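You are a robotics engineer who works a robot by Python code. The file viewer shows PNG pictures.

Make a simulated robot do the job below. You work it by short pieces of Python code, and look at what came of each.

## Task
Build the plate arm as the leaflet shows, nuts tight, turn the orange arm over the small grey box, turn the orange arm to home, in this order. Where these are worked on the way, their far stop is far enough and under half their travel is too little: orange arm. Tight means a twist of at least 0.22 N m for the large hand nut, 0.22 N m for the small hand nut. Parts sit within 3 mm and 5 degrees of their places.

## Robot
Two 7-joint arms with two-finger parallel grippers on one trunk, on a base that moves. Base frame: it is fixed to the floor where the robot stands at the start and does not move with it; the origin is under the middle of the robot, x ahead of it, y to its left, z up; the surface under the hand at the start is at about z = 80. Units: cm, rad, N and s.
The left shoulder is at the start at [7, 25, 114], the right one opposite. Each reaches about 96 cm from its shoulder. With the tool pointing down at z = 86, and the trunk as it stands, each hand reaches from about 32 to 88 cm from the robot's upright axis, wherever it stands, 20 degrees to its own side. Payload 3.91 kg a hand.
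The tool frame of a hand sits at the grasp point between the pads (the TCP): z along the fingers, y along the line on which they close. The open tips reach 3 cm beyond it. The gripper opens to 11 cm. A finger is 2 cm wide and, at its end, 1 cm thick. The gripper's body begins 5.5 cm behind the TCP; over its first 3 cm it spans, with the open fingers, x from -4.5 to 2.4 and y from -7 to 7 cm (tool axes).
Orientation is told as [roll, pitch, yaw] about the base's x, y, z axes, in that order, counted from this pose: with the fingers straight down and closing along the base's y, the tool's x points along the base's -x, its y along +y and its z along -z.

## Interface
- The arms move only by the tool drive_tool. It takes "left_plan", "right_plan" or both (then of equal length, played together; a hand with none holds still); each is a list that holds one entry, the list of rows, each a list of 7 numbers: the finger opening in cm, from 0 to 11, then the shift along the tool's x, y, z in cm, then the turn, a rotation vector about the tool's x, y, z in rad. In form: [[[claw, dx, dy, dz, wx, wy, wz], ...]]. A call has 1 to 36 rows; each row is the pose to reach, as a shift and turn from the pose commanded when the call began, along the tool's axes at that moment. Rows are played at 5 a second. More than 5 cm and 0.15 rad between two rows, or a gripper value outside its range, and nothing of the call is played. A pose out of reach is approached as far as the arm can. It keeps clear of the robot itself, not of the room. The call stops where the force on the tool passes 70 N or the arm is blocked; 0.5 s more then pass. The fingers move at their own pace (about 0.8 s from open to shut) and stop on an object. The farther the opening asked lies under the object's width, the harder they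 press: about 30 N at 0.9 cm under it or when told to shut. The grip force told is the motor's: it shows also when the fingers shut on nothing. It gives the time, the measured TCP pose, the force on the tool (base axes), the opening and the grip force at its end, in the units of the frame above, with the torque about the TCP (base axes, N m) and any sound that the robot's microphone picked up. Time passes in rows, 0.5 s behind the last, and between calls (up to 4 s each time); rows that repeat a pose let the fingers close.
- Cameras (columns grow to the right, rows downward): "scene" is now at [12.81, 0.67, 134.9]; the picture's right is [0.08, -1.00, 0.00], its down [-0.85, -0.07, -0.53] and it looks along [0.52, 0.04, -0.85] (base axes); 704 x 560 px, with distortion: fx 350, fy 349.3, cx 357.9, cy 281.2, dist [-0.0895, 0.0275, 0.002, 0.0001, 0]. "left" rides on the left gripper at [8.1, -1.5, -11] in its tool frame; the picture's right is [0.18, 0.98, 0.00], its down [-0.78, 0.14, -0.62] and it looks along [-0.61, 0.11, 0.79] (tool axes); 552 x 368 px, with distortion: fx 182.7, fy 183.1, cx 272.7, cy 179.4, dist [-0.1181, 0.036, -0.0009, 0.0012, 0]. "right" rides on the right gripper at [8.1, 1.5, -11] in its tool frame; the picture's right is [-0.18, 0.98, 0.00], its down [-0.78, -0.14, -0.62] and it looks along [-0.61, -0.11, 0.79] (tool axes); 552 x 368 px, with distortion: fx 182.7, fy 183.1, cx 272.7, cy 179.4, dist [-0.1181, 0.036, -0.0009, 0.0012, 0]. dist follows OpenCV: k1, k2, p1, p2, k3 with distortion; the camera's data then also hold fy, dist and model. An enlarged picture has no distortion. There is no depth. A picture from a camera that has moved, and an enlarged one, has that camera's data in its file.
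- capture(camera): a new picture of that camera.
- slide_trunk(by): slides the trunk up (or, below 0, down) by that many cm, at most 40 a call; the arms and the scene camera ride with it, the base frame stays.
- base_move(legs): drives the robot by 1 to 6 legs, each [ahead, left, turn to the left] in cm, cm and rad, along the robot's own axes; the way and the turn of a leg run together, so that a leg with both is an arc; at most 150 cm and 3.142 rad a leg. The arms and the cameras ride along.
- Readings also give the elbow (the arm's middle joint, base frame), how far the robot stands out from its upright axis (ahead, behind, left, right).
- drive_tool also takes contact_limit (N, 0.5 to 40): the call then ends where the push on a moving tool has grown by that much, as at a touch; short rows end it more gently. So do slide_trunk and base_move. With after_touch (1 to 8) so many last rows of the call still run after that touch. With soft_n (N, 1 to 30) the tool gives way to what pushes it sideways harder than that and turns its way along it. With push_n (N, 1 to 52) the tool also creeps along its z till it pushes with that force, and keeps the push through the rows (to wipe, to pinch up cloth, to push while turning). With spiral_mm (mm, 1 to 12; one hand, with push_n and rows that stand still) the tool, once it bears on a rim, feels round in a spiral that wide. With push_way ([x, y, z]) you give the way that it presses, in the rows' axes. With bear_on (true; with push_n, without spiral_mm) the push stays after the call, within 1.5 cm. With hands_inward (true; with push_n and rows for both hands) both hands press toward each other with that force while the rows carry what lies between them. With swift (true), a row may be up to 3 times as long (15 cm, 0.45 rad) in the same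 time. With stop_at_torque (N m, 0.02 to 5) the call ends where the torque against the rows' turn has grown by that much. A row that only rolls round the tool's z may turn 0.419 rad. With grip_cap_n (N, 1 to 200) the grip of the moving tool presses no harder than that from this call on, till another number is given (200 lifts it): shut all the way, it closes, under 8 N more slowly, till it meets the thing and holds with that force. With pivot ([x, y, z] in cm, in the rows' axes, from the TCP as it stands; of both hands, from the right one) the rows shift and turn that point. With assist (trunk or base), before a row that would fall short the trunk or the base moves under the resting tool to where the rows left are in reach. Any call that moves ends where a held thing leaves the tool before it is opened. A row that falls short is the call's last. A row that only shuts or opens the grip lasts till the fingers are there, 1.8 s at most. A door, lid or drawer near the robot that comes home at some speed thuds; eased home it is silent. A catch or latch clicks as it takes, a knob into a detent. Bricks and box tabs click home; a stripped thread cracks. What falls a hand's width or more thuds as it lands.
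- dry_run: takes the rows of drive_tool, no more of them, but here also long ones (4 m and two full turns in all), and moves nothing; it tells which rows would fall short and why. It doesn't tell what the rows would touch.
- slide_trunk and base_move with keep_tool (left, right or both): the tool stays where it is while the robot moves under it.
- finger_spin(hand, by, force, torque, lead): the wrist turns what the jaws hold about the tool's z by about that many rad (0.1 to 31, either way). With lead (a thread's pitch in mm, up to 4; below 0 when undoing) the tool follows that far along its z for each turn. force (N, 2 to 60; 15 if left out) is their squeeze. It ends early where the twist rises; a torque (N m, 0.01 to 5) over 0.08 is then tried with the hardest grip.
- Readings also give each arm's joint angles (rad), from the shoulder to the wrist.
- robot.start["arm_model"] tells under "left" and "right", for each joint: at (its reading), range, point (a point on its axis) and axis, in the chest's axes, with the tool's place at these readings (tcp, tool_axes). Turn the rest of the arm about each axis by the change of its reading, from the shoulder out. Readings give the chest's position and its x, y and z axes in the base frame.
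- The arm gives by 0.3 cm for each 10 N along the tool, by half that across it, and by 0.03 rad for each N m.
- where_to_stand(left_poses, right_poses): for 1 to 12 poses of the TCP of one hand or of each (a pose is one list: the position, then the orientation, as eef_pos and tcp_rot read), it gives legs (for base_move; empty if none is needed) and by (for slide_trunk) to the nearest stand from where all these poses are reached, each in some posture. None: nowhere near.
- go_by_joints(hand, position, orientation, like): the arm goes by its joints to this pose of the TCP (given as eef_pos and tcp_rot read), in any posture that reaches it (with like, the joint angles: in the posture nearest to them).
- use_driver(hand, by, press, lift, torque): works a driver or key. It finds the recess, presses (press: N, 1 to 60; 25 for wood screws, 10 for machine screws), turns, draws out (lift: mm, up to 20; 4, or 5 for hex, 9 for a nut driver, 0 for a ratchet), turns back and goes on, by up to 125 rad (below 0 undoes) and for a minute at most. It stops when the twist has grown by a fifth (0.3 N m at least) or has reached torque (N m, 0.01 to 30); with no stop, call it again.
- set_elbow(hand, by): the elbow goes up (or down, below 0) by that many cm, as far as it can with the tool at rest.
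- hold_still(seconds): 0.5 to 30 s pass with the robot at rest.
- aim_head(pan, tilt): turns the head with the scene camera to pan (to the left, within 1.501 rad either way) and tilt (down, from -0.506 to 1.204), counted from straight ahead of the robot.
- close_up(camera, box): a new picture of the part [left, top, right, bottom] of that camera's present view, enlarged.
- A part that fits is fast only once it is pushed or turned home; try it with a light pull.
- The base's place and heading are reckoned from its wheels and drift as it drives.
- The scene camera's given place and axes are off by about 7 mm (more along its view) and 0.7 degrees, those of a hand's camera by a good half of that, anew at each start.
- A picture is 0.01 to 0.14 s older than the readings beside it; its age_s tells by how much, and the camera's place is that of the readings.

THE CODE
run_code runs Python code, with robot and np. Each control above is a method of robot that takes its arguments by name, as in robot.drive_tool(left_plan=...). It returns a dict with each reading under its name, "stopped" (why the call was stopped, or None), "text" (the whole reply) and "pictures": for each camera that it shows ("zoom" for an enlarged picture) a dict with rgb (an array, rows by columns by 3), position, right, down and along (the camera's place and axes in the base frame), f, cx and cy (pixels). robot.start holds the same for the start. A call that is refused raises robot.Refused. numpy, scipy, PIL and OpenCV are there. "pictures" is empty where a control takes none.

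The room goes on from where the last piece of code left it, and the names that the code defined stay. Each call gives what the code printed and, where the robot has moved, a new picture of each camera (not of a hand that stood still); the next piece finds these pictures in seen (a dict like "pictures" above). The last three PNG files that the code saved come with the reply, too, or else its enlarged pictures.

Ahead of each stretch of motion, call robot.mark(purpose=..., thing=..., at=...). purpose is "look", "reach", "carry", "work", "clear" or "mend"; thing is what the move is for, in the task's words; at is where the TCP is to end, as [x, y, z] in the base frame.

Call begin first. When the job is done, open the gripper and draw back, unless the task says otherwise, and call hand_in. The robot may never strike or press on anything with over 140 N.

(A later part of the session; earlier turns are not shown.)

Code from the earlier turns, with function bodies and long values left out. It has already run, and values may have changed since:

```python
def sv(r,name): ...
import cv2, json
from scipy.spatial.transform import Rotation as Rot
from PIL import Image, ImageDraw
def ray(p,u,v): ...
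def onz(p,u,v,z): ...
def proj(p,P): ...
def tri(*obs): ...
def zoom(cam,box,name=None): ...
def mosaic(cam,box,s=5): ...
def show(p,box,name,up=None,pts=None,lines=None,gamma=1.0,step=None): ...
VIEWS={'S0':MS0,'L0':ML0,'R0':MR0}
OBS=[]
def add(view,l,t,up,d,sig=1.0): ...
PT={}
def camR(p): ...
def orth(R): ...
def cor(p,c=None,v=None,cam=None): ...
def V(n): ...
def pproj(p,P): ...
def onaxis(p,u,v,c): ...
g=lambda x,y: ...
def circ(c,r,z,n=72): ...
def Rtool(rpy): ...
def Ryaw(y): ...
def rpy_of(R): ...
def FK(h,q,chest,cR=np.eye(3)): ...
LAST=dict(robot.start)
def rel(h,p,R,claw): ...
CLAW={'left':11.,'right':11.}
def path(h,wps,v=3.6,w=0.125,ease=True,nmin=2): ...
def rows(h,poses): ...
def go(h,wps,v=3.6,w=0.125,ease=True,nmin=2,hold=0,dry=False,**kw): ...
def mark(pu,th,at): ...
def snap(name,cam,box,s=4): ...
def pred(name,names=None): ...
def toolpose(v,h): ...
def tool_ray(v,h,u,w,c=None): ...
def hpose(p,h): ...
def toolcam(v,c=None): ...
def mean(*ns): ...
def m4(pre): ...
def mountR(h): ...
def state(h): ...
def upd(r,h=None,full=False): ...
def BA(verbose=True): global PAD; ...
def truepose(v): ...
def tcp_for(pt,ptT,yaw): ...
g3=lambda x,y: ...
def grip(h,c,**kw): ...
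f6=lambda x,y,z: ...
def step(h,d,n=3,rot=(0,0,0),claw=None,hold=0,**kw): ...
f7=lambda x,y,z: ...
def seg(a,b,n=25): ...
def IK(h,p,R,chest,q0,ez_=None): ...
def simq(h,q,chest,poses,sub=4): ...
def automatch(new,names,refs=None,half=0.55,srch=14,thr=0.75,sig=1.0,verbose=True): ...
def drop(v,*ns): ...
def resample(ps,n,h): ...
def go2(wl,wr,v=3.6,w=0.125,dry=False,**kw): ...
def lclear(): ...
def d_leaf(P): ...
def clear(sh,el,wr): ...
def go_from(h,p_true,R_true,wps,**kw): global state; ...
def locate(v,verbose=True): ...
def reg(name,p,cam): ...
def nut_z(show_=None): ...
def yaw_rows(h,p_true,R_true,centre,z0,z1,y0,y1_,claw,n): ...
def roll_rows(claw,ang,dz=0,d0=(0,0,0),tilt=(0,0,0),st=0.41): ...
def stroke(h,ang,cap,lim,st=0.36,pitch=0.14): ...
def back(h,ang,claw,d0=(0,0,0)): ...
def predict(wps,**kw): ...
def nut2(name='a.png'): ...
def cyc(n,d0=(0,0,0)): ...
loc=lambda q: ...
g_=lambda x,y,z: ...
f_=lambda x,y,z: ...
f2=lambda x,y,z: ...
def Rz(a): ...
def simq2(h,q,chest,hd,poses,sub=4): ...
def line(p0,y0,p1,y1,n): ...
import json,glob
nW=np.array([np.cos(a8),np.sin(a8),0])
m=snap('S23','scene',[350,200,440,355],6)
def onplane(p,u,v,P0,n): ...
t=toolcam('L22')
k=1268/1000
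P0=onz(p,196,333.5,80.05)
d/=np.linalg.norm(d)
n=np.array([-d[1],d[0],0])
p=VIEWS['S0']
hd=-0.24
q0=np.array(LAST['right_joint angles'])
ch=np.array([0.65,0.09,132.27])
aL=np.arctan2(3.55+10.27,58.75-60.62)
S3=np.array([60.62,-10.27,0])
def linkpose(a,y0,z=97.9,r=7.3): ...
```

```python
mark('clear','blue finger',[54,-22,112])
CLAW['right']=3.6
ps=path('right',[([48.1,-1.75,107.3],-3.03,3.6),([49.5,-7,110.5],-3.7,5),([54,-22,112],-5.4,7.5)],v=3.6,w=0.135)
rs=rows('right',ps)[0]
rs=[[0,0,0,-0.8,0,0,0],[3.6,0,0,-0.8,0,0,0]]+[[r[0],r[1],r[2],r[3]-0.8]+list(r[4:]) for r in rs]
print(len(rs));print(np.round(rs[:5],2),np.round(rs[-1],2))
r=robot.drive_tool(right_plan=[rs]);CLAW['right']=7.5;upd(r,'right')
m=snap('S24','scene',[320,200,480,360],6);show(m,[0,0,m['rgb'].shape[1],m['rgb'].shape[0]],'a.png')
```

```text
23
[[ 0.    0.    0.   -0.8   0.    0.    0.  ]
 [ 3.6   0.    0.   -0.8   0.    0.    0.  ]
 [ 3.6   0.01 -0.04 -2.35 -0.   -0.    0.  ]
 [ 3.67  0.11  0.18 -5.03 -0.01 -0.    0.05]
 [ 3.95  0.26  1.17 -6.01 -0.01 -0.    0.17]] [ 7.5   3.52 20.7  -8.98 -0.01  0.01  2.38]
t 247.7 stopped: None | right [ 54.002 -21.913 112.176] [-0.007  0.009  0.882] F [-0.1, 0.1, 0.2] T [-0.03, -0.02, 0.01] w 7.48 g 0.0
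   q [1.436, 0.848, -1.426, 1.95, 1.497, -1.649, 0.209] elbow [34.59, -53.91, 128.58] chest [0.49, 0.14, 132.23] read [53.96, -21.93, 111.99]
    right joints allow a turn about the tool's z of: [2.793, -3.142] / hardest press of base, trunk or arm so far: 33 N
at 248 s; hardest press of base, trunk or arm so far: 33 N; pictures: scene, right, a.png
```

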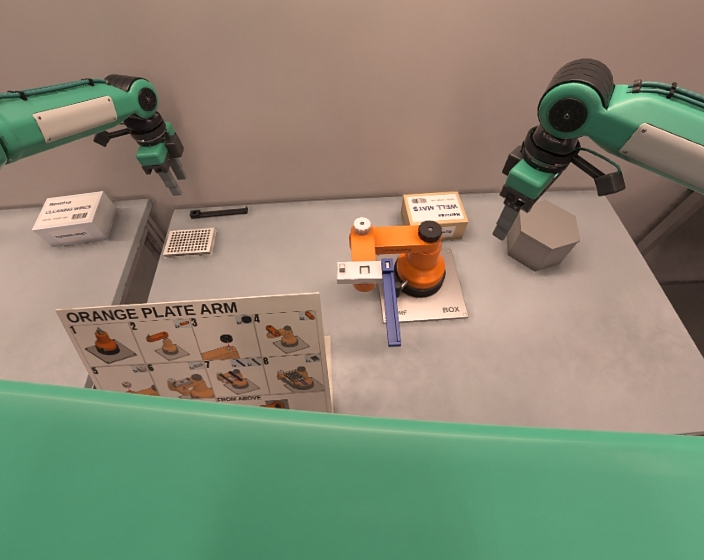

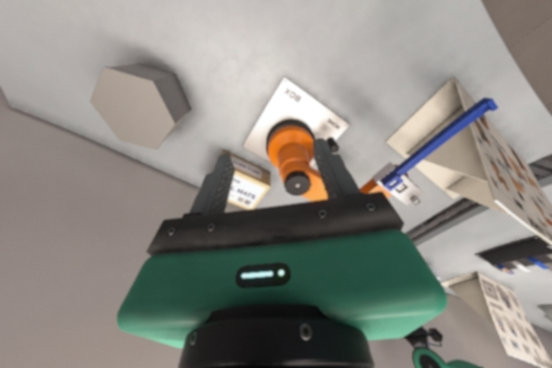

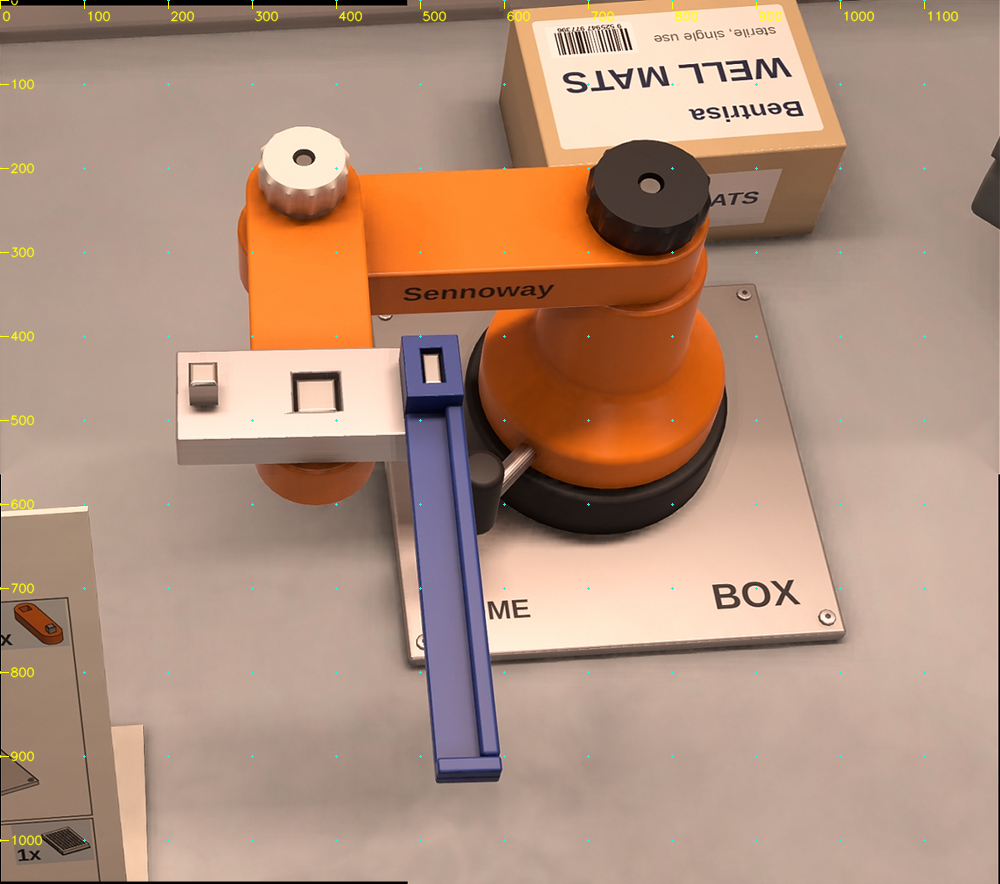

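```python
automatch('S24',['sFR','sNL','sNR','sFL'],refs=['S13'],srch=12);locate('S24')
p=V('S24');k=p['rgb'].shape[1]/1000
for nm,uv,z in [('sqpeg',(204,373),102.15),('slot',(432,367),102.2),('tipL',(438,772),101.7),('tipR',(502,770),101.7),('stopL',(437,758),101.7),('headNL',(406,400),102.3),('headNR',(461,398),102.3),('railN',(489,754),101.75),('railF',(454,407),101.75),('wn',(303,157),100.85),('bn',(651,183),98.5),('llA',(400,174),96.8),('llB',(560,169),96.8),('llC',(400,271),96.8),('llD',(600,266),96.8)]: print(nm,onz(p,uv[0]*k,uv[1]*k,z))
j=json.load(open('pics/917_right.json'));print(j)
def rayj(j,u,v):
    K=np.array([[j['f'],0,j['cx']],[0,j.get('fy',j['f']),j['cy']],[0,0,1]]);x=cv2.undistortPoints(np.array([[[u,v]]],float),K,np.array(j['dist']))[0,0]
    return np.array(j['position']),np.array(j['right'])*x[0]+np.array(j['down'])*x[1]+np.array(j['along'])
for uv in [(431,223),(490,217),(420,250)]:
    o,d=rayj(j,*uv);print(uv,o+d*(0-o[2])/d[2])
Image.fromarray(seen['right']['rgb']).resize((1104,736),Image.BICUBIC).save('a.png')
```

```text
sFR S13 0.95 [ 0.4 -0.2]; sNR S13 0.96 [-0.3  0.8]; 
S24 res [-0.3  0.4  0.3 -0.5] corr [ 0.002 -0.005  0.004] [ 0.001 -0.002 -0.009]
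sqpeg [ 47.581   6.231 102.15 ]
slot [ 48.415  -1.687 102.2  ]
tipL [ 33.652  -2.406 101.7  ]
tipR [ 33.87   -4.365 101.7  ]
stopL [ 34.107  -2.361 101.7  ]
headNL [ 46.894  -0.837 102.3  ]
headNR [ 47.123  -2.723 102.3  ]
railN [ 34.343  -3.953 101.75 ]
railF [ 47.099  -2.526 101.75 ]
wn [ 58.884   3.58  100.85 ]
bn [ 60.659 -10.318  98.5  ]
llA [61.837 -0.28  96.8  ]
llB [62.621 -6.909 96.8  ]
llC [56.761 -0.5   96.8  ]
llD [57.631 -8.485 96.8  ]
{'position': [56.28, -2.29, 116.68], 'right': [-0.0595, -0.9982, -0.0018], 'down': [-0.7864, 0.0457, 0.616], 'along': [-0.6148, 0.038, -0.7878], 'f': 182.7, 'cx': 272.7, 'cy': 179.4, 'fy': 183.1, 'dist': [-0.1181, 0.036, -0.0009, 0.0012, 0], 'model': 'radial', 'age_s': 0.077}
(431, 223) [-105.702 -166.563    0.   ]
(490, 217) [-100.413 -228.453    0.   ]
(420, 250) [-162.521 -181.124    0.   ]
at 248 s; hardest press of base, trunk or arm so far: 33 N; pictures: a.png
```

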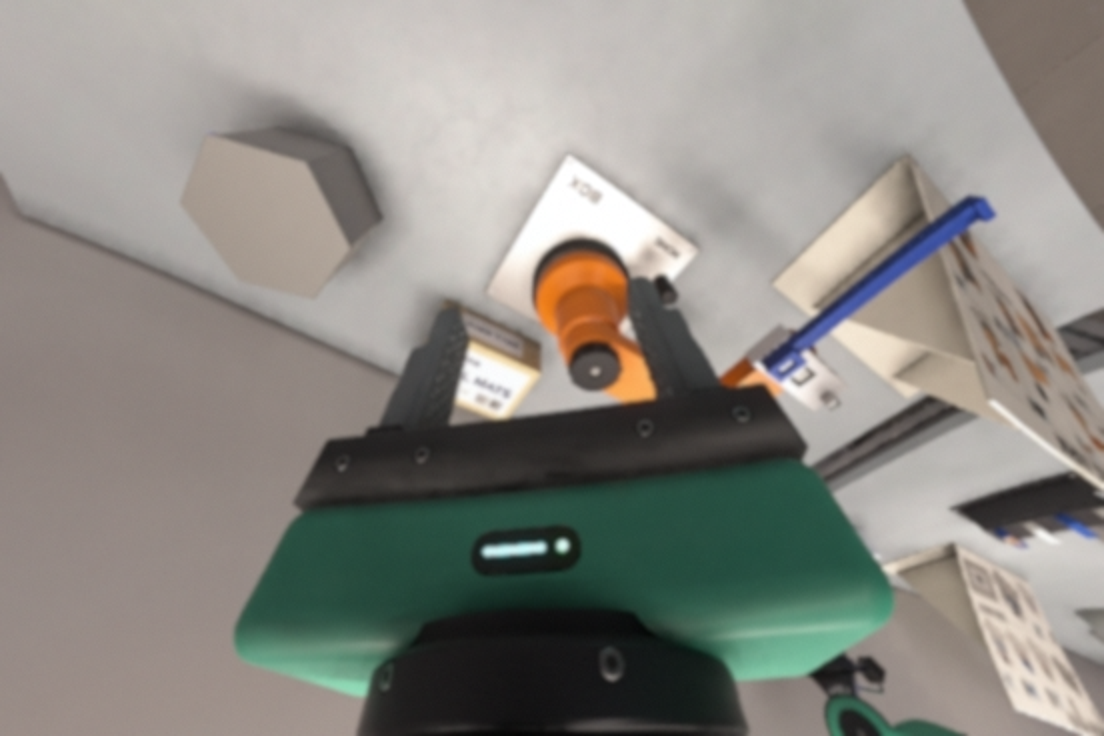

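```python
mark('reach','black finger',[70.4,47.0,100.8])
r=robot.base_move(legs=[[0,0,-0.24]],keep_tool='left');upd(r,'left');print(r['robot x, y, heading'],r['chest axes'],r['right_eef_pos'],r['right_tcp_rot'])
m=snap('L23','left',[215,0,400,170],4.5)
automatch('L23',['KFL','KFR','KNL','KNR','Kh','WcFL','WcFR','WcNL','WcNR','wFL','wFR','wNL','wNR'],srch=25);tp=locate('L23');print(tp[0],rpy_of(tp[1]))
show(m,[0,0,m['rgb'].shape[1],m['rgb'].shape[0]],'a.png',gamma=0.7,pts=list(pred('L23',['KFL','KFR','KNL','KNR','Kh','WcFL','WcFR','WcNL','WcNR','wFL','wFR','wNL','wNR']).values()))
```

```text
t 250.2 stopped: None | left [ 70.153  47.53  100.717] [ 0.001 -0.008 -1.404] F [-1.1, -0.7, 1.0] T [-0.02, -0.01, -0.03] w 4.25 g 0.0
   q [1.545, 1.246, -1.883, 1.309, 1.66, -1.236, -1.122] elbow [35.3, 55.75, 131.94] chest [0.47, -0.08, 132.56] read [70.03, 47.53, 100.68]
    hardest press of base, trunk or arm so far: 33 N
[-0.46, -0.01, -0.238] [[0.9728, -0.2315, -0.0036], [0.2315, 0.9728, -0.001], [0.0037, 0.0001, 1.0]] [47.37, -33.77, 112.19] [-0.005, 0.007, 0.649]
KFL L1 0.89 [ 1.1 -8.5]; KFR L1 0.95 [ 2.1 -7.6]; KNL L1 0.90 [ 14.  -14.4]; WcFL L1 0.96 [ 0.8 -9.8]; WcFR L1 0.94 [-0.1 -4.8]; WcNL L1 0.93 [-2.4 -9.5]; WcNR L1 0.92 [-0.7 -4.9]; wFL L1 0.88 [-0.8 -7.2]; wNL L0 0.98 [-3.4 -6.1]; wNR L1 1.00 [-1.8 -4.1]; 
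L23 res [  0.6   0.3  -0.3   0.4 -12.7   6.4  -1.2  -0.1   0.9  -0.2  -0.6   0.5   0.4   0.8   0.3  -1.8   1.1  -2.2   1.4  -0.4] corr [-0.002  0.026  0.098] [-0.209 -0.13   0.258]
[ 70.165  47.406 100.686] [ 0.002 -0.012 -1.409]
at 250 s; hardest press of base, trunk or arm so far: 33 N; pictures: scene, right, left, a.png
```

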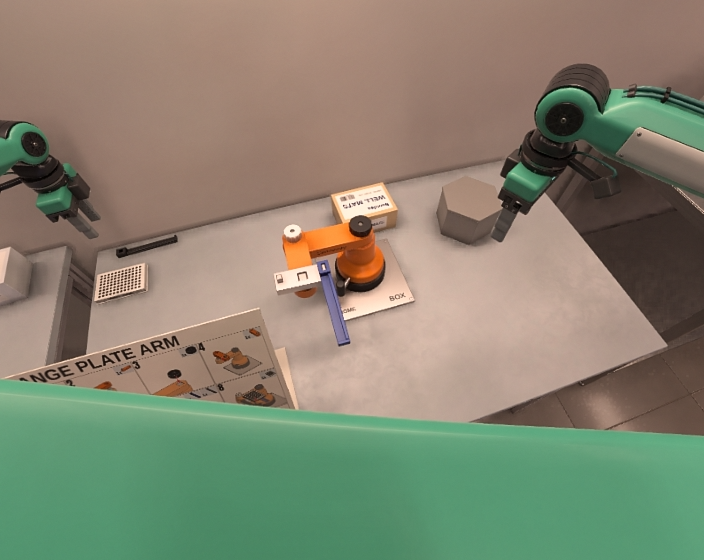

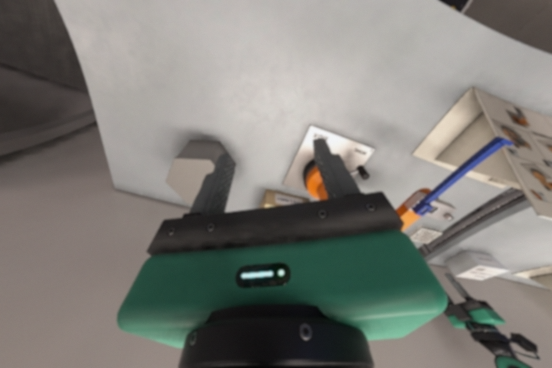

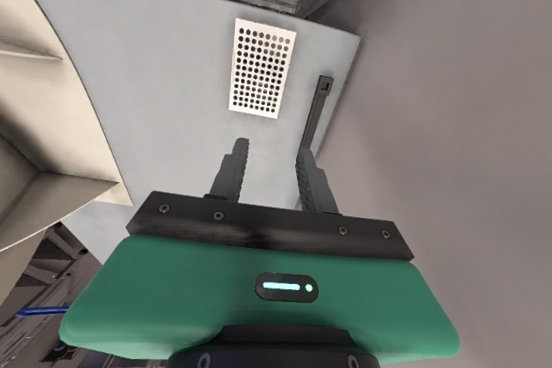

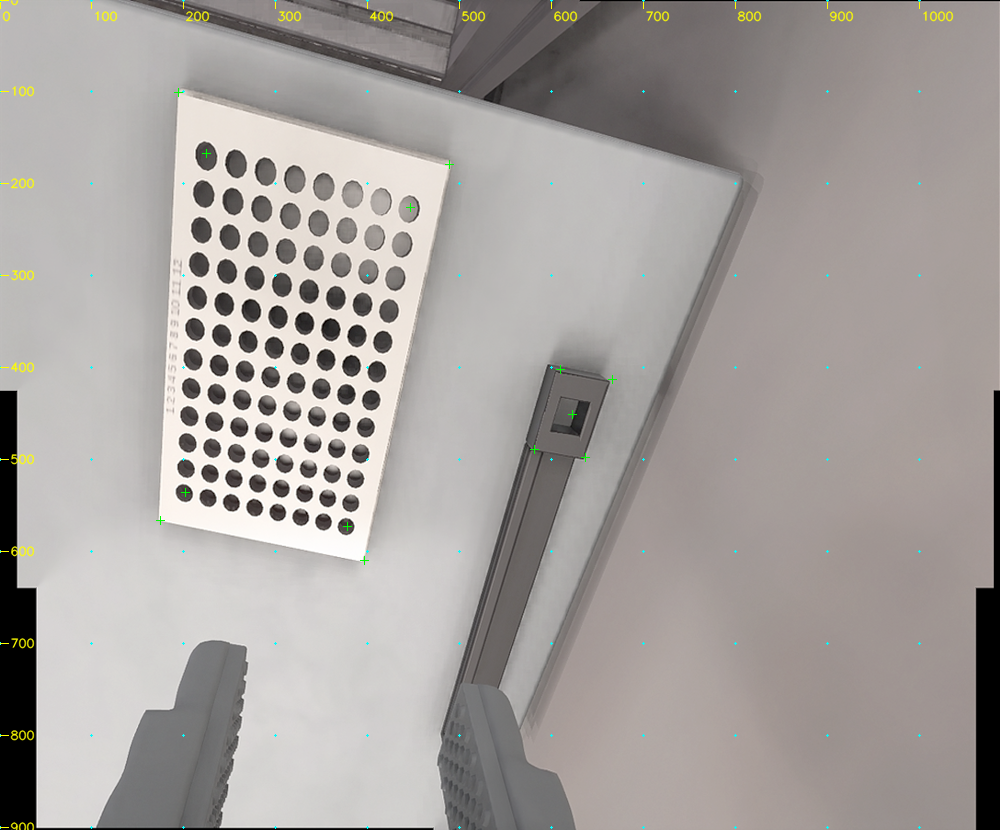

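```python
drop('L23','KNL') if False else None
OBS[:]=[o for o in OBS if not(o[0]=='L23' and o[1]=='KNL')];tp=locate('L23')
show(VIEWS['L23'],[560,380,690,520],'a.png',gamma=0.55,pts=list(pred('L23',['KFL','KFR','KNL','KNR','Kh']).values()))
tW=np.array([-nW[1],nW[0],0])
def Rlean(yaw,th): return Rot.from_rotvec(-tW*th).as_matrix()@Ryaw(yaw)
th=np.radians(6);RK=Rlean(-1.41,th);print(RK,rpy_of(RK),np.abs(Rtool(rpy_of(RK))-RK).max())
zt=79.95
tipc=nW*82.0+tW*(PT['Kh']@tW)+[0,0,zt+0.57];PK=tipc-3*RK[:,2];print(PK)
hov=PK+[0,0,2.1]-0.5*nW
wps=[(hov+[-0.8,-0.1,5],rpy_of(RK),6.0),(hov,rpy_of(RK),6.0)]
ps=go('left',wps,dry=True)
ch=np.array(LAST['chest position']);o=simq2('left',LAST['left_joint angles'],ch,-0.236,ps+[(PK,RK,6)])
print([float(round(clear(*pts[[1,3,5]]),1)) for q,pts in o],o[-1])
```

```text
L23 res [ 0.1  0.8 -0.9  0.8 -1.4  0.5  0.4 -0.1 -0.5  0.7  0.   0.7  0.1 -1.3  1.1 -2.   1.1 -0.4] corr [0.    0.025 0.082] [-0.214 -0.091  0.213]
[[-0.16   0.982  0.103]
 [ 0.987  0.159  0.015]
 [-0.001  0.105 -0.995]] [ 0.105 -0.001 -1.41 ] 3.0531133177191805e-16
[74.906 51.916 83.504]
7 every row is in reach
[18.8, 18.2, 17.2, 16.0, 14.5, 13.4, 12.8, 11.4] (array([ 1.154,  0.954, -1.849,  0.728,  1.886, -0.884, -1.457]), array([[ 10.914,  15.294, 132.63 ],
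       [ 12.681,  22.645, 132.63 ],
       [ 21.154,  30.677, 129.848],
       [ 41.837,  48.049, 122.225],
       [ 51.963,  50.487, 116.246],
       [ 72.942,  51.618, 102.4  ],
       [ 73.508,  51.709,  96.93 ]]))
at 250 s; hardest press of base, trunk or arm so far: 33 N; pictures: scene, a.png
```

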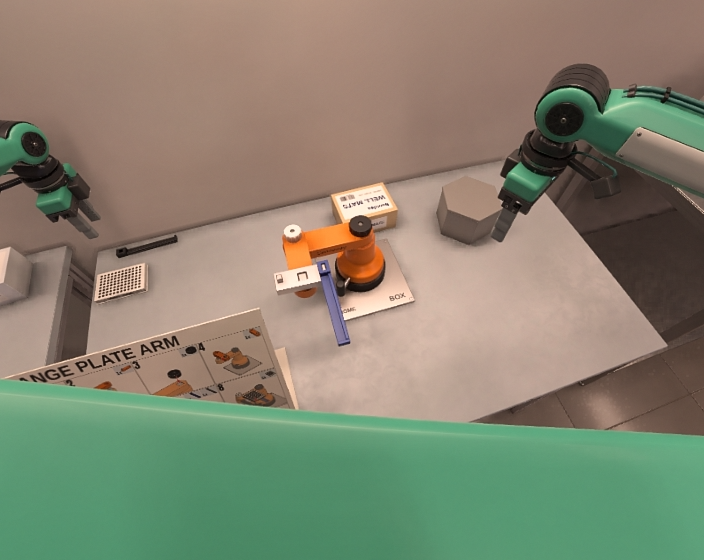

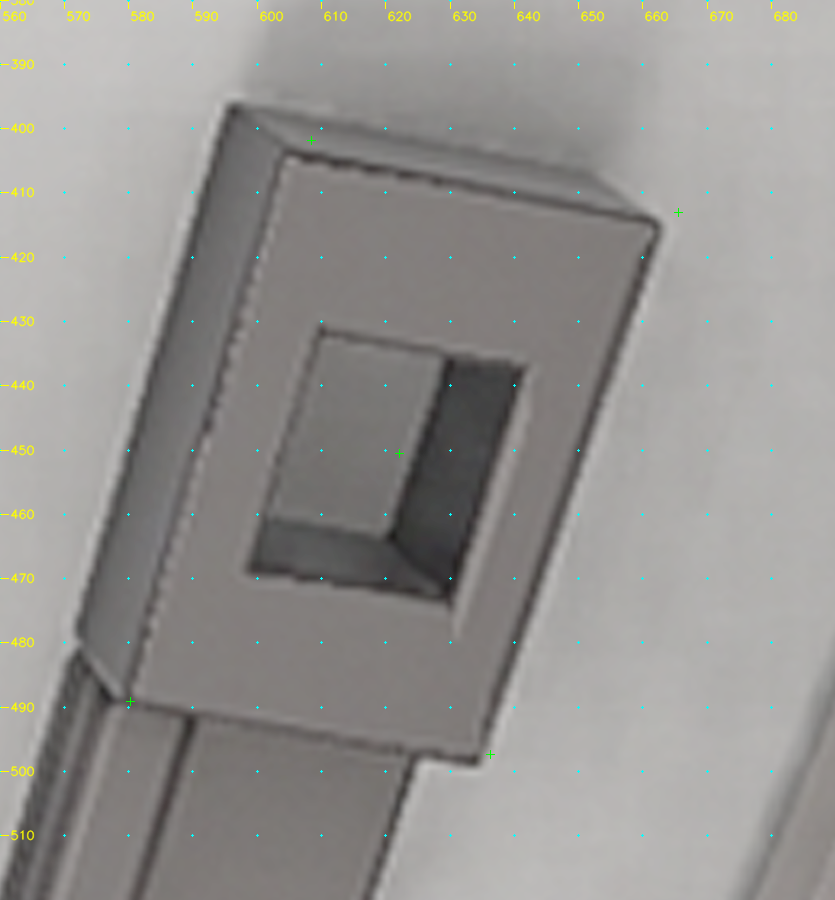

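```python
d={'KNL':(603.8,403.5),'KFL':(663,414.3),'KFR':(634.5,498.8),'KNR':(579.5,489.3),'Kh':(619.7,452.7)}
for n in d: PT[n]=onz(V('L23'),*d[n],81.36);print(n,PT[n],PT[n]@nW,PT[n]@tW)
add('L23',0,0,1,d)
mark('reach','black finger',PK)
go('left',wps)
m=snap('L24','left',[150,30,400,200],4)
show(m,[0,0,m['rgb'].shape[1],m['rgb'].shape[0]],'a.png',gamma=0.7,pts=list(pred('L24',['KFL','KFR','KNL','KNR','Kh','WcFL','WcFR','wFL','wFR']).values()))
```

```text
KNL [75.729 53.21  81.36 ] 82.68930115487241 41.57604034188031
KFL [77.668 53.582 81.36 ] 84.6618736419724 41.660876936633045
KFR [78.129 51.064 81.36 ] 84.7503834291312 39.10272323790087
KNR [76.223 50.7   81.36 ] 82.81196598423715 39.021010977302126
Kh [76.93  52.138 81.36 ] 83.72112842976468 40.34012816601283
t 252.5 stopped: None | left [74.411 52.052 85.859] [ 0.102  0.002 -1.409] F [0.6, -1.0, 0.0] T [0.03, 0.01, 0.04] w 5.97 g 0.0
   q [1.225, 1.03, -1.869, 0.866, 1.819, -0.902, -1.379] elbow [40.64, 50.05, 124.46] chest [0.41, -0.01, 132.32] read [74.37, 52.1, 85.67]
    left joints allow a turn about the tool's z of: [1.571, -4.538] / hardest press of base, trunk or arm so far: 33 N
at 253 s; hardest press of base, trunk or arm so far: 33 N; pictures: scene, left, a.png
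```

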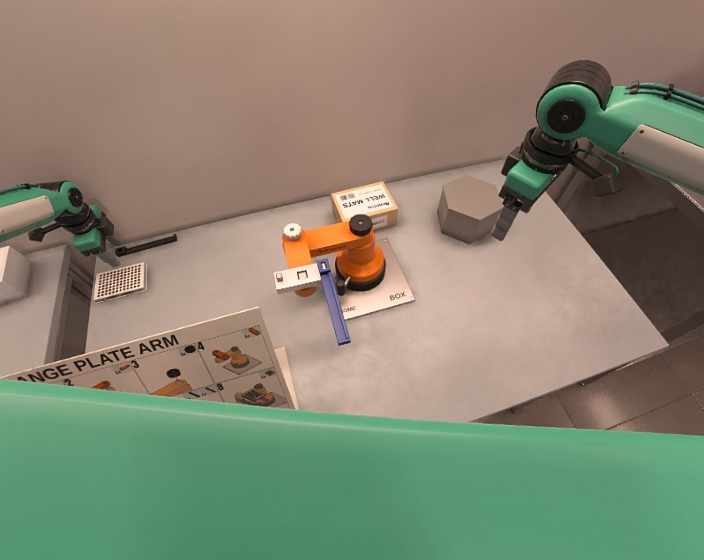

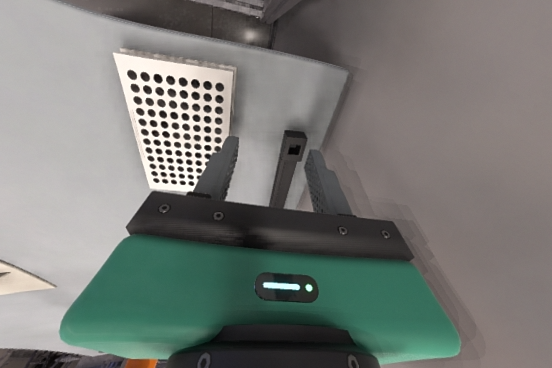

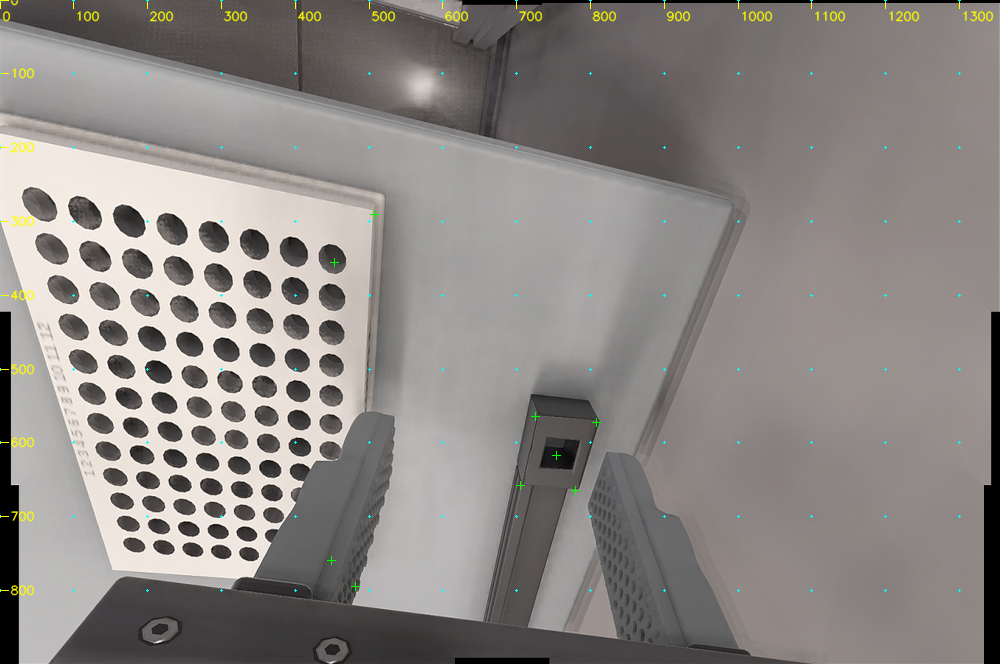

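```python
automatch('L24',['KFL','KFR','KNL','KNR','Kh','WcFL','wFL','wNL','wNR','WcNR'],refs=['L23'],srch=14,thr=0.7);tp=locate('L24');print(tp[0],rpy_of(tp[1]))
show(VIEWS['L24'],[440,220,860,700],'a.png',gamma=0.6,pts=list(pred('L24',['KFL','KFR','KNL','KNR','Kh','WcFL','wFL']).values()))
show(VIEWS['L24'],[600,0,760,220],'b.png',gamma=0.5)
def report(p,R,w):
    for nm,q in [('robot tip outer',[0,-w/2-1,3]),('wall pad tip',[0,w/2,3]),('wall finger thick',[0,w/2+1.45,0]),('body',[2.4,5.55,-5.5]),('body-',[-2.4,5.55,-5.5])]:
        P=p+R@np.array(q,float);print('  ',nm,'n %.2f t %.2f z %.2f'%(P@nW,P@tW,P[2]))
report(*tp,5.97);print('goal');report(PK,RK,5.97)
p=V('L24');k=p['rgb'].shape[1]/1000
print('skirt',onz(p,383*k,194*k,80.2)@nW,onz(p,376*k,400*k,80.2)@nW,'table edge',onz(p,734*k,208*k,79.95)@nW,onz(p,642*k,445*k,79.95)@nW)
```

```text
KFL L23 0.90 [  5.9 -10.2]; KFR L23 0.88 [ 2.2 -2.3]; KNR L23 0.95 [ 3. -1.]; WcFL L23 0.75 [-0.8 -9.4]; wFL L23 0.96 [-1.3 -5.2]; wNL L23 0.97 [-10.5  -5.2]; wNR L23 0.99 [-4.6  1.3]; WcNR L23 0.82 [-5.5 -2.3]; 
L24 res [-2.2  6.7  1.   0.1 -0.6 -1.  -0.3  1.1 -0.6 -1.4  0.3 -2.4  0.7 -0.6  1.5  3.5] corr [-0.08  -0.022  0.212] [-0.153  0.077  0.199]
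[74.418 51.9   85.697] [ 0.105  0.    -1.411]
   robot tip outer n 77.55 t 40.43 z 82.30
   wall pad tip n 84.48 t 40.52 z 83.03
   wall finger thick n 85.61 t 40.53 z 86.16
   body n 86.11 t 42.94 z 91.75
   body- n 86.17 t 38.14 z 91.75
goal
   robot tip outer n 78.04 t 40.36 z 80.10
   wall pad tip n 84.97 t 40.46 z 80.83
   wall finger thick n 86.10 t 40.48 z 83.97
   body n 86.60 t 42.90 z 89.55
   body- n 86.66 t 38.10 z 89.56
skirt 77.71909155413783 77.85550706938105 table edge 87.00252687433586 87.12829139449529
at 253 s; hardest press of base, trunk or arm so far: 33 N; pictures: a.png, b.png
```

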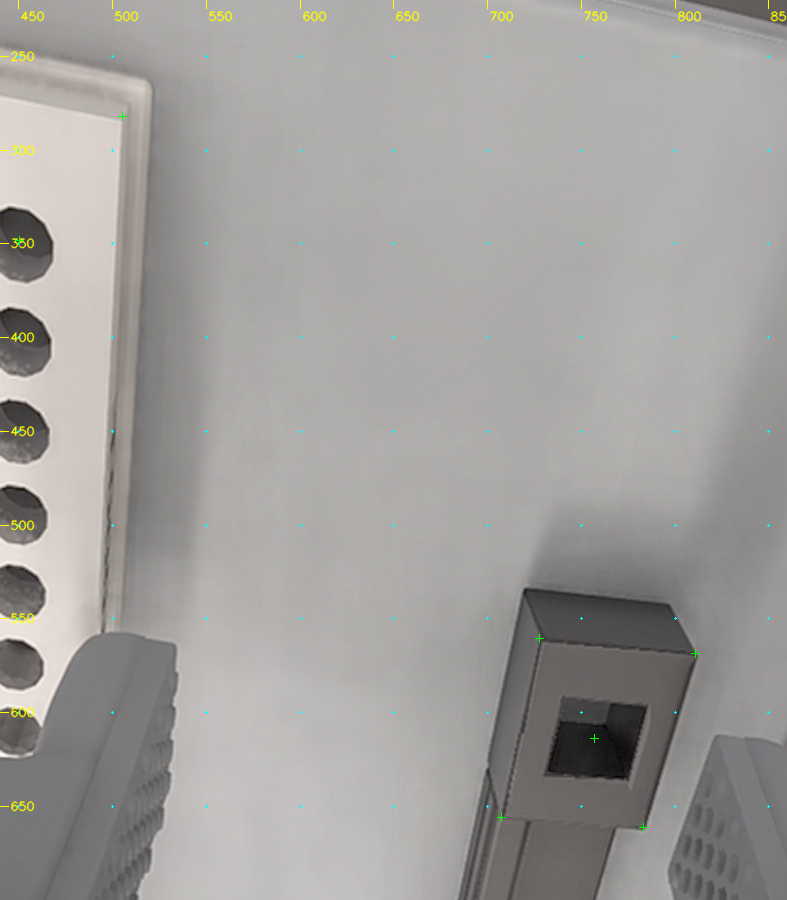

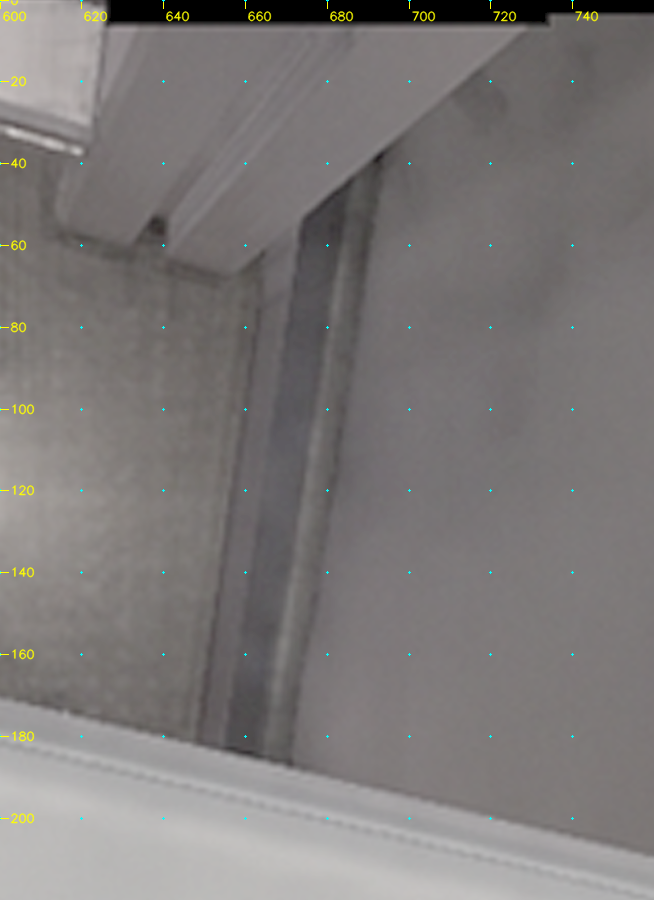

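```python
p0,R0_=tp
dW=[nW*0.40-tW*0.04+[0,0,-0.15],nW*0.56-tW*0.07+[0,0,-0.6],nW*0.56-tW*0.07+[0,0,-1.1],nW*0.56-tW*0.07+[0,0,-1.6],nW*0.56-tW*0.07+[0,0,-1.95],nW*0.56-tW*0.07+[0,0,-2.15]]
rs=[[6.0]+list(map(float,R0_.T@d))+[0,0,0] for d in dW]
r=robot.drive_tool(left_plan=[rs],contact_limit=4);upd(r,'left')
m=snap('L25','left',[150,30,400,200],4)
automatch('L25',['KFL','KFR','KNL','KNR','Kh','WcFL','wFL','wNL','wNR','WcNR'],refs=['L24'],srch=16,thr=0.7);tp=locate('L25');print(tp[0],rpy_of(tp[1]));report(*tp,5.97)
show(m,[380,250,1100,830],'a.png',gamma=0.6,pts=list(pred('L25',['KFL','KFR','KNL','KNR','Kh','WcFL','wFL']).values()))
```

```text
t 254.0 stopped: None | left [75.057 51.977 83.531] [ 0.103  0.002 -1.409] F [0.2, 0.6, -0.7] T [0.01, 0.01, -0.02] w 5.97 g 0.1
   q [1.169, 0.972, -1.84, 0.766, 1.852, -0.89, -1.429] elbow [41.19, 48.71, 122.37] chest [0.41, -0.01, 132.32] read [74.87, 51.99, 83.49]
    left joints allow a turn about the tool's z of: [1.571, -4.538] / hardest press of base, trunk or arm so far: 33 N
KFR L24 0.80 [-2.   0.3]; KNR L24 0.99 [ 3.8 -8.6]; wFL L24 0.99 [  2.3 -12.5]; wNR L24 0.99 [ 0.4 -7.2]; WcNR L24 0.93 [ -0.7 -11.1]; 
L25 res [ 3.4 -6.4 -2.5  2.   0.1  0.7 -0.6 -2.3  0.3  1.7] corr [-0.021  0.12   0.032] [-0.1   -0.011 -0.292]
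[75.072 51.842 83.593] [ 0.1   -0.    -1.405]
   robot tip outer n 78.18 t 40.25 z 80.21
   wall pad tip n 85.11 t 40.38 z 80.91
   wall finger thick n 86.25 t 40.40 z 84.04
   body n 86.77 t 42.81 z 89.62
   body- n 86.86 t 38.02 z 89.62
at 254 s; hardest press of base, trunk or arm so far: 33 N; pictures: scene, left, a.png
```

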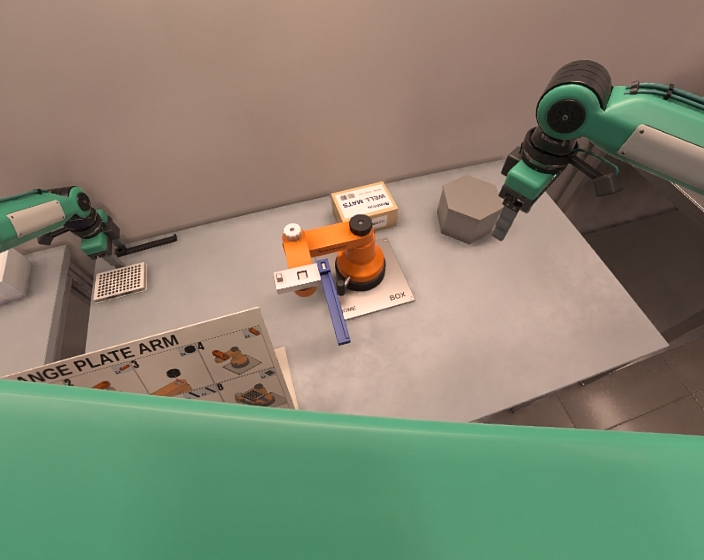

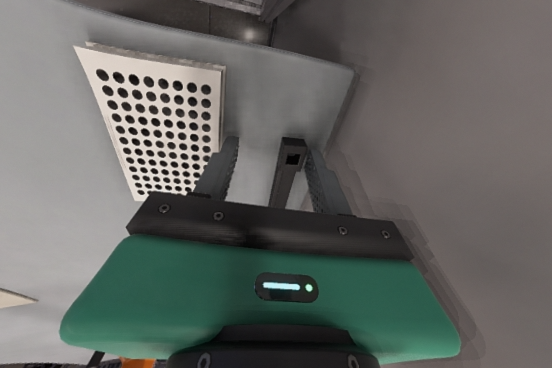

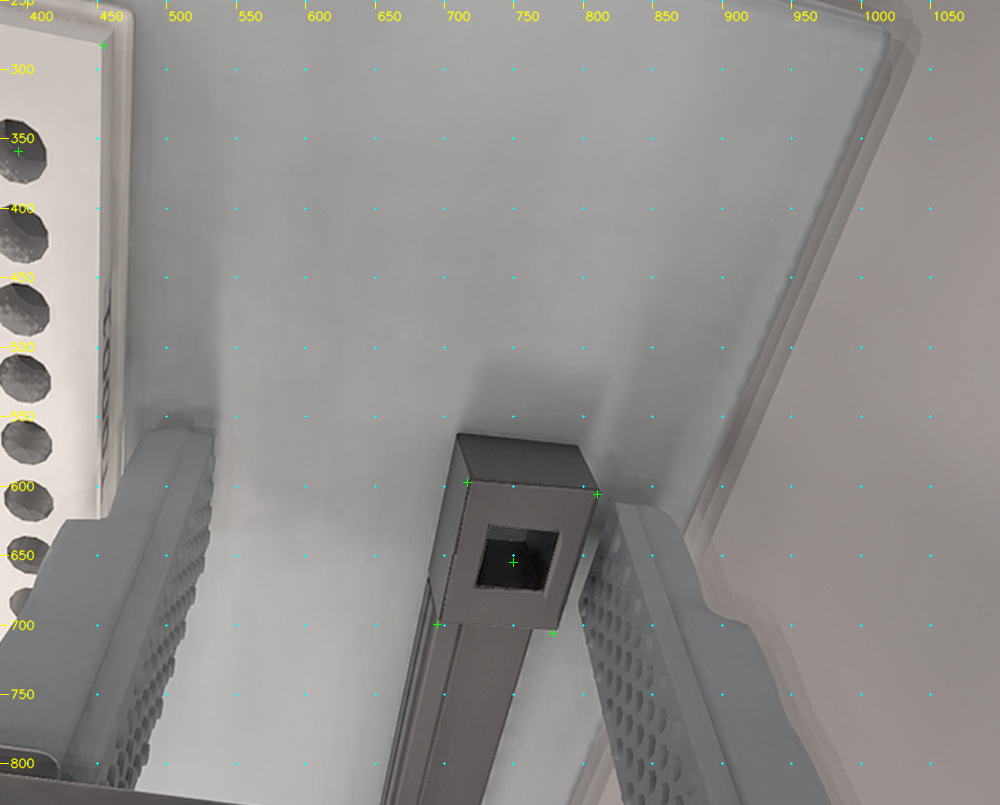

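```python
p0,R0_=tp;tip0=p0+3*R0_[:,2];th0=np.arcsin(R0_[:,2]@nW);print(tip0@nW,tip0[2],np.degrees(th0))
def rowfor(w,dn,thd,zlow):
    R=Rot.from_rotvec(-tW*(np.radians(thd)-th0)).as_matrix()@R0_
    tip=tip0+dn*nW;tip[2]=zlow+(w/2+1)*np.sin(np.radians(thd));p=tip-3*R[:,2]
    print(w,'body',round((p+R@[-2.4,5.55,-5.5])@nW,2),'outer',round((p+R@[0,-w/2-1,3])@nW,2),'walltip z',round((p+R@[0,w/2,3])[2],2))
    return [w]+list(map(float,R0_.T@(p-p0)))+list(map(float,Rot.from_matrix(R0_.T@R).as_rotvec()))
rs=[[4.8,0,0,0,0,0,0],rowfor(4.0,-0.45,3.4,80.22),rowfor(3.4,-0.9,1.2,80.22),rowfor(2.9,-1.25,0,80.2)]
rs.append(rs[-1])
r=robot.drive_tool(left_plan=[rs],contact_limit=6);CLAW['left']=2.9;upd(r,'left')
m=snap('L26','left',[150,30,400,200],4)
automatch('L26',['WcFL','wFL','wNL','wNR','WcNR','WcNL','wFR'],refs=['L25','L24'],srch=16,thr=0.7);tp=locate('L26');print(tp[0],rpy_of(tp[1]));report(*tp,2.9)
show(m,[380,250,1100,830],'a.png',gamma=0.6,pts=list(pred('L26',['KFL','KFR','KNL','KNR','Kh','WcFL','wFL']).values()))
```

```text
82.14013929628194 80.60837766963503 5.744827565348015
4.0 body 86.77 outer 78.7 walltip z 80.52
3.4 body 86.65 outer 78.54 walltip z 80.31
2.9 body 86.48 outer 78.44 walltip z 80.2
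t 255.5 stopped: None | left [74.155 51.787 83.15 ] [ 0.007  0.    -1.408] F [0.4, 0.4, -0.1] T [-0.04, 0.02, 0.01] w 2.84 g 0.1
   q [1.155, 0.927, -1.845, 0.675, 1.915, -0.991, -1.492] elbow [42.32, 47.38, 121.61] chest [0.51, -0.01, 132.57] read [74.17, 51.76, 83.21]
    left joints allow a turn about the tool's z of: [1.396, -4.538] / hardest press of base, trunk or arm so far: 33 N
WcFL L24 0.93 [  5.5 -11.8]; wFL L25 0.99 [ 1.6 -7.2]; 
L26 res [-1.4  1.4  1.3 -1.5] corr [-0.09   0.026  0.186] [-0.077 -0.035 -0.024]
[74.114 51.613 83.03 ] [ 0.007 -0.001 -1.408]
   robot tip outer n 78.43 t 40.19 z 80.01
   wall pad tip n 82.33 t 40.25 z 80.04
   wall finger thick n 83.76 t 40.28 z 83.05
   body n 86.33 t 42.73 z 88.56
   body- n 86.41 t 37.93 z 88.57
at 256 s; hardest press of base, trunk or arm so far: 33 N; pictures: scene, left, a.png
```

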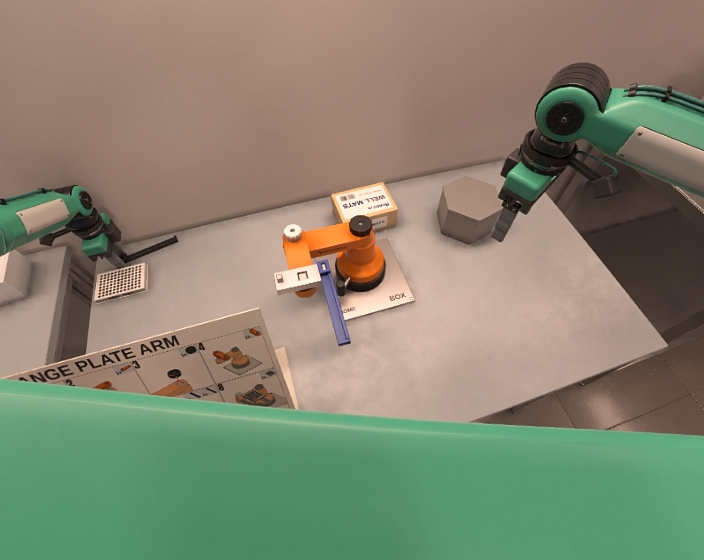

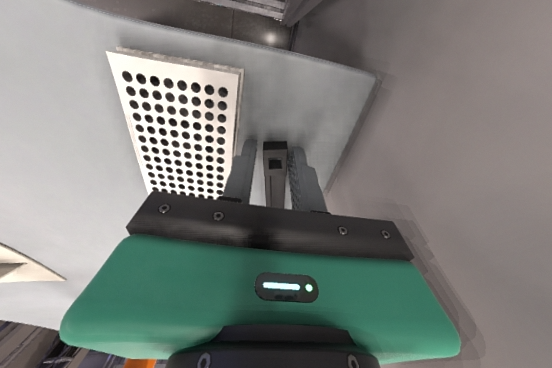

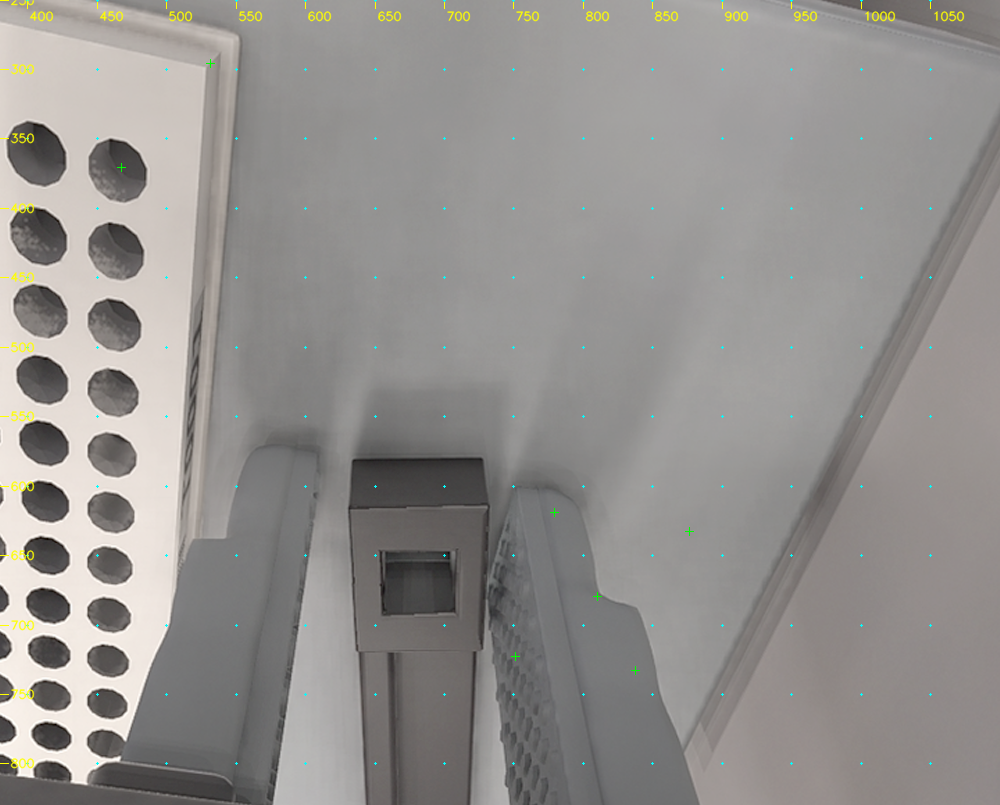

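```python
r=robot.drive_tool(left_plan=[[[2.35,0,0,0,0,0,0],[1.85,0,0,0,0,0,0],[0,0,0,0,0,0,0]]]);CLAW['left']=0;upd(r,'left')
m=snap('L27','left',[225,115,325,215],6)
show(m,[0,0,m['rgb'].shape[1],m['rgb'].shape[0]],'a.png',gamma=0.6);print(m['rgb'].shape)
```

```text
t 257.3 stopped: None | left [74.218 51.868 83.263] [ 0.001 -0.    -1.407] F [-0.1, -0.2, 0.1] T [0.03, 0.05, 0.0] w 1.93 g 30.2
   q [1.155, 0.923, -1.841, 0.668, 1.916, -1.002, -1.496] elbow [42.17, 47.16, 121.7] chest [0.52, -0.01, 132.57] read [74.21, 51.74, 83.26]
    left_mean force: [0.35, 0.01, 0.02] / right_mean force: [0.03, -0.03, -0.07] / left joints allow a turn about the tool's z of: [1.396, -4.538] / hardest press of base, trunk or arm so far: 33 N
(681, 867, 3)
at 257 s; hardest press of base, trunk or arm so far: 33 N; pictures: scene, left, a.png
```

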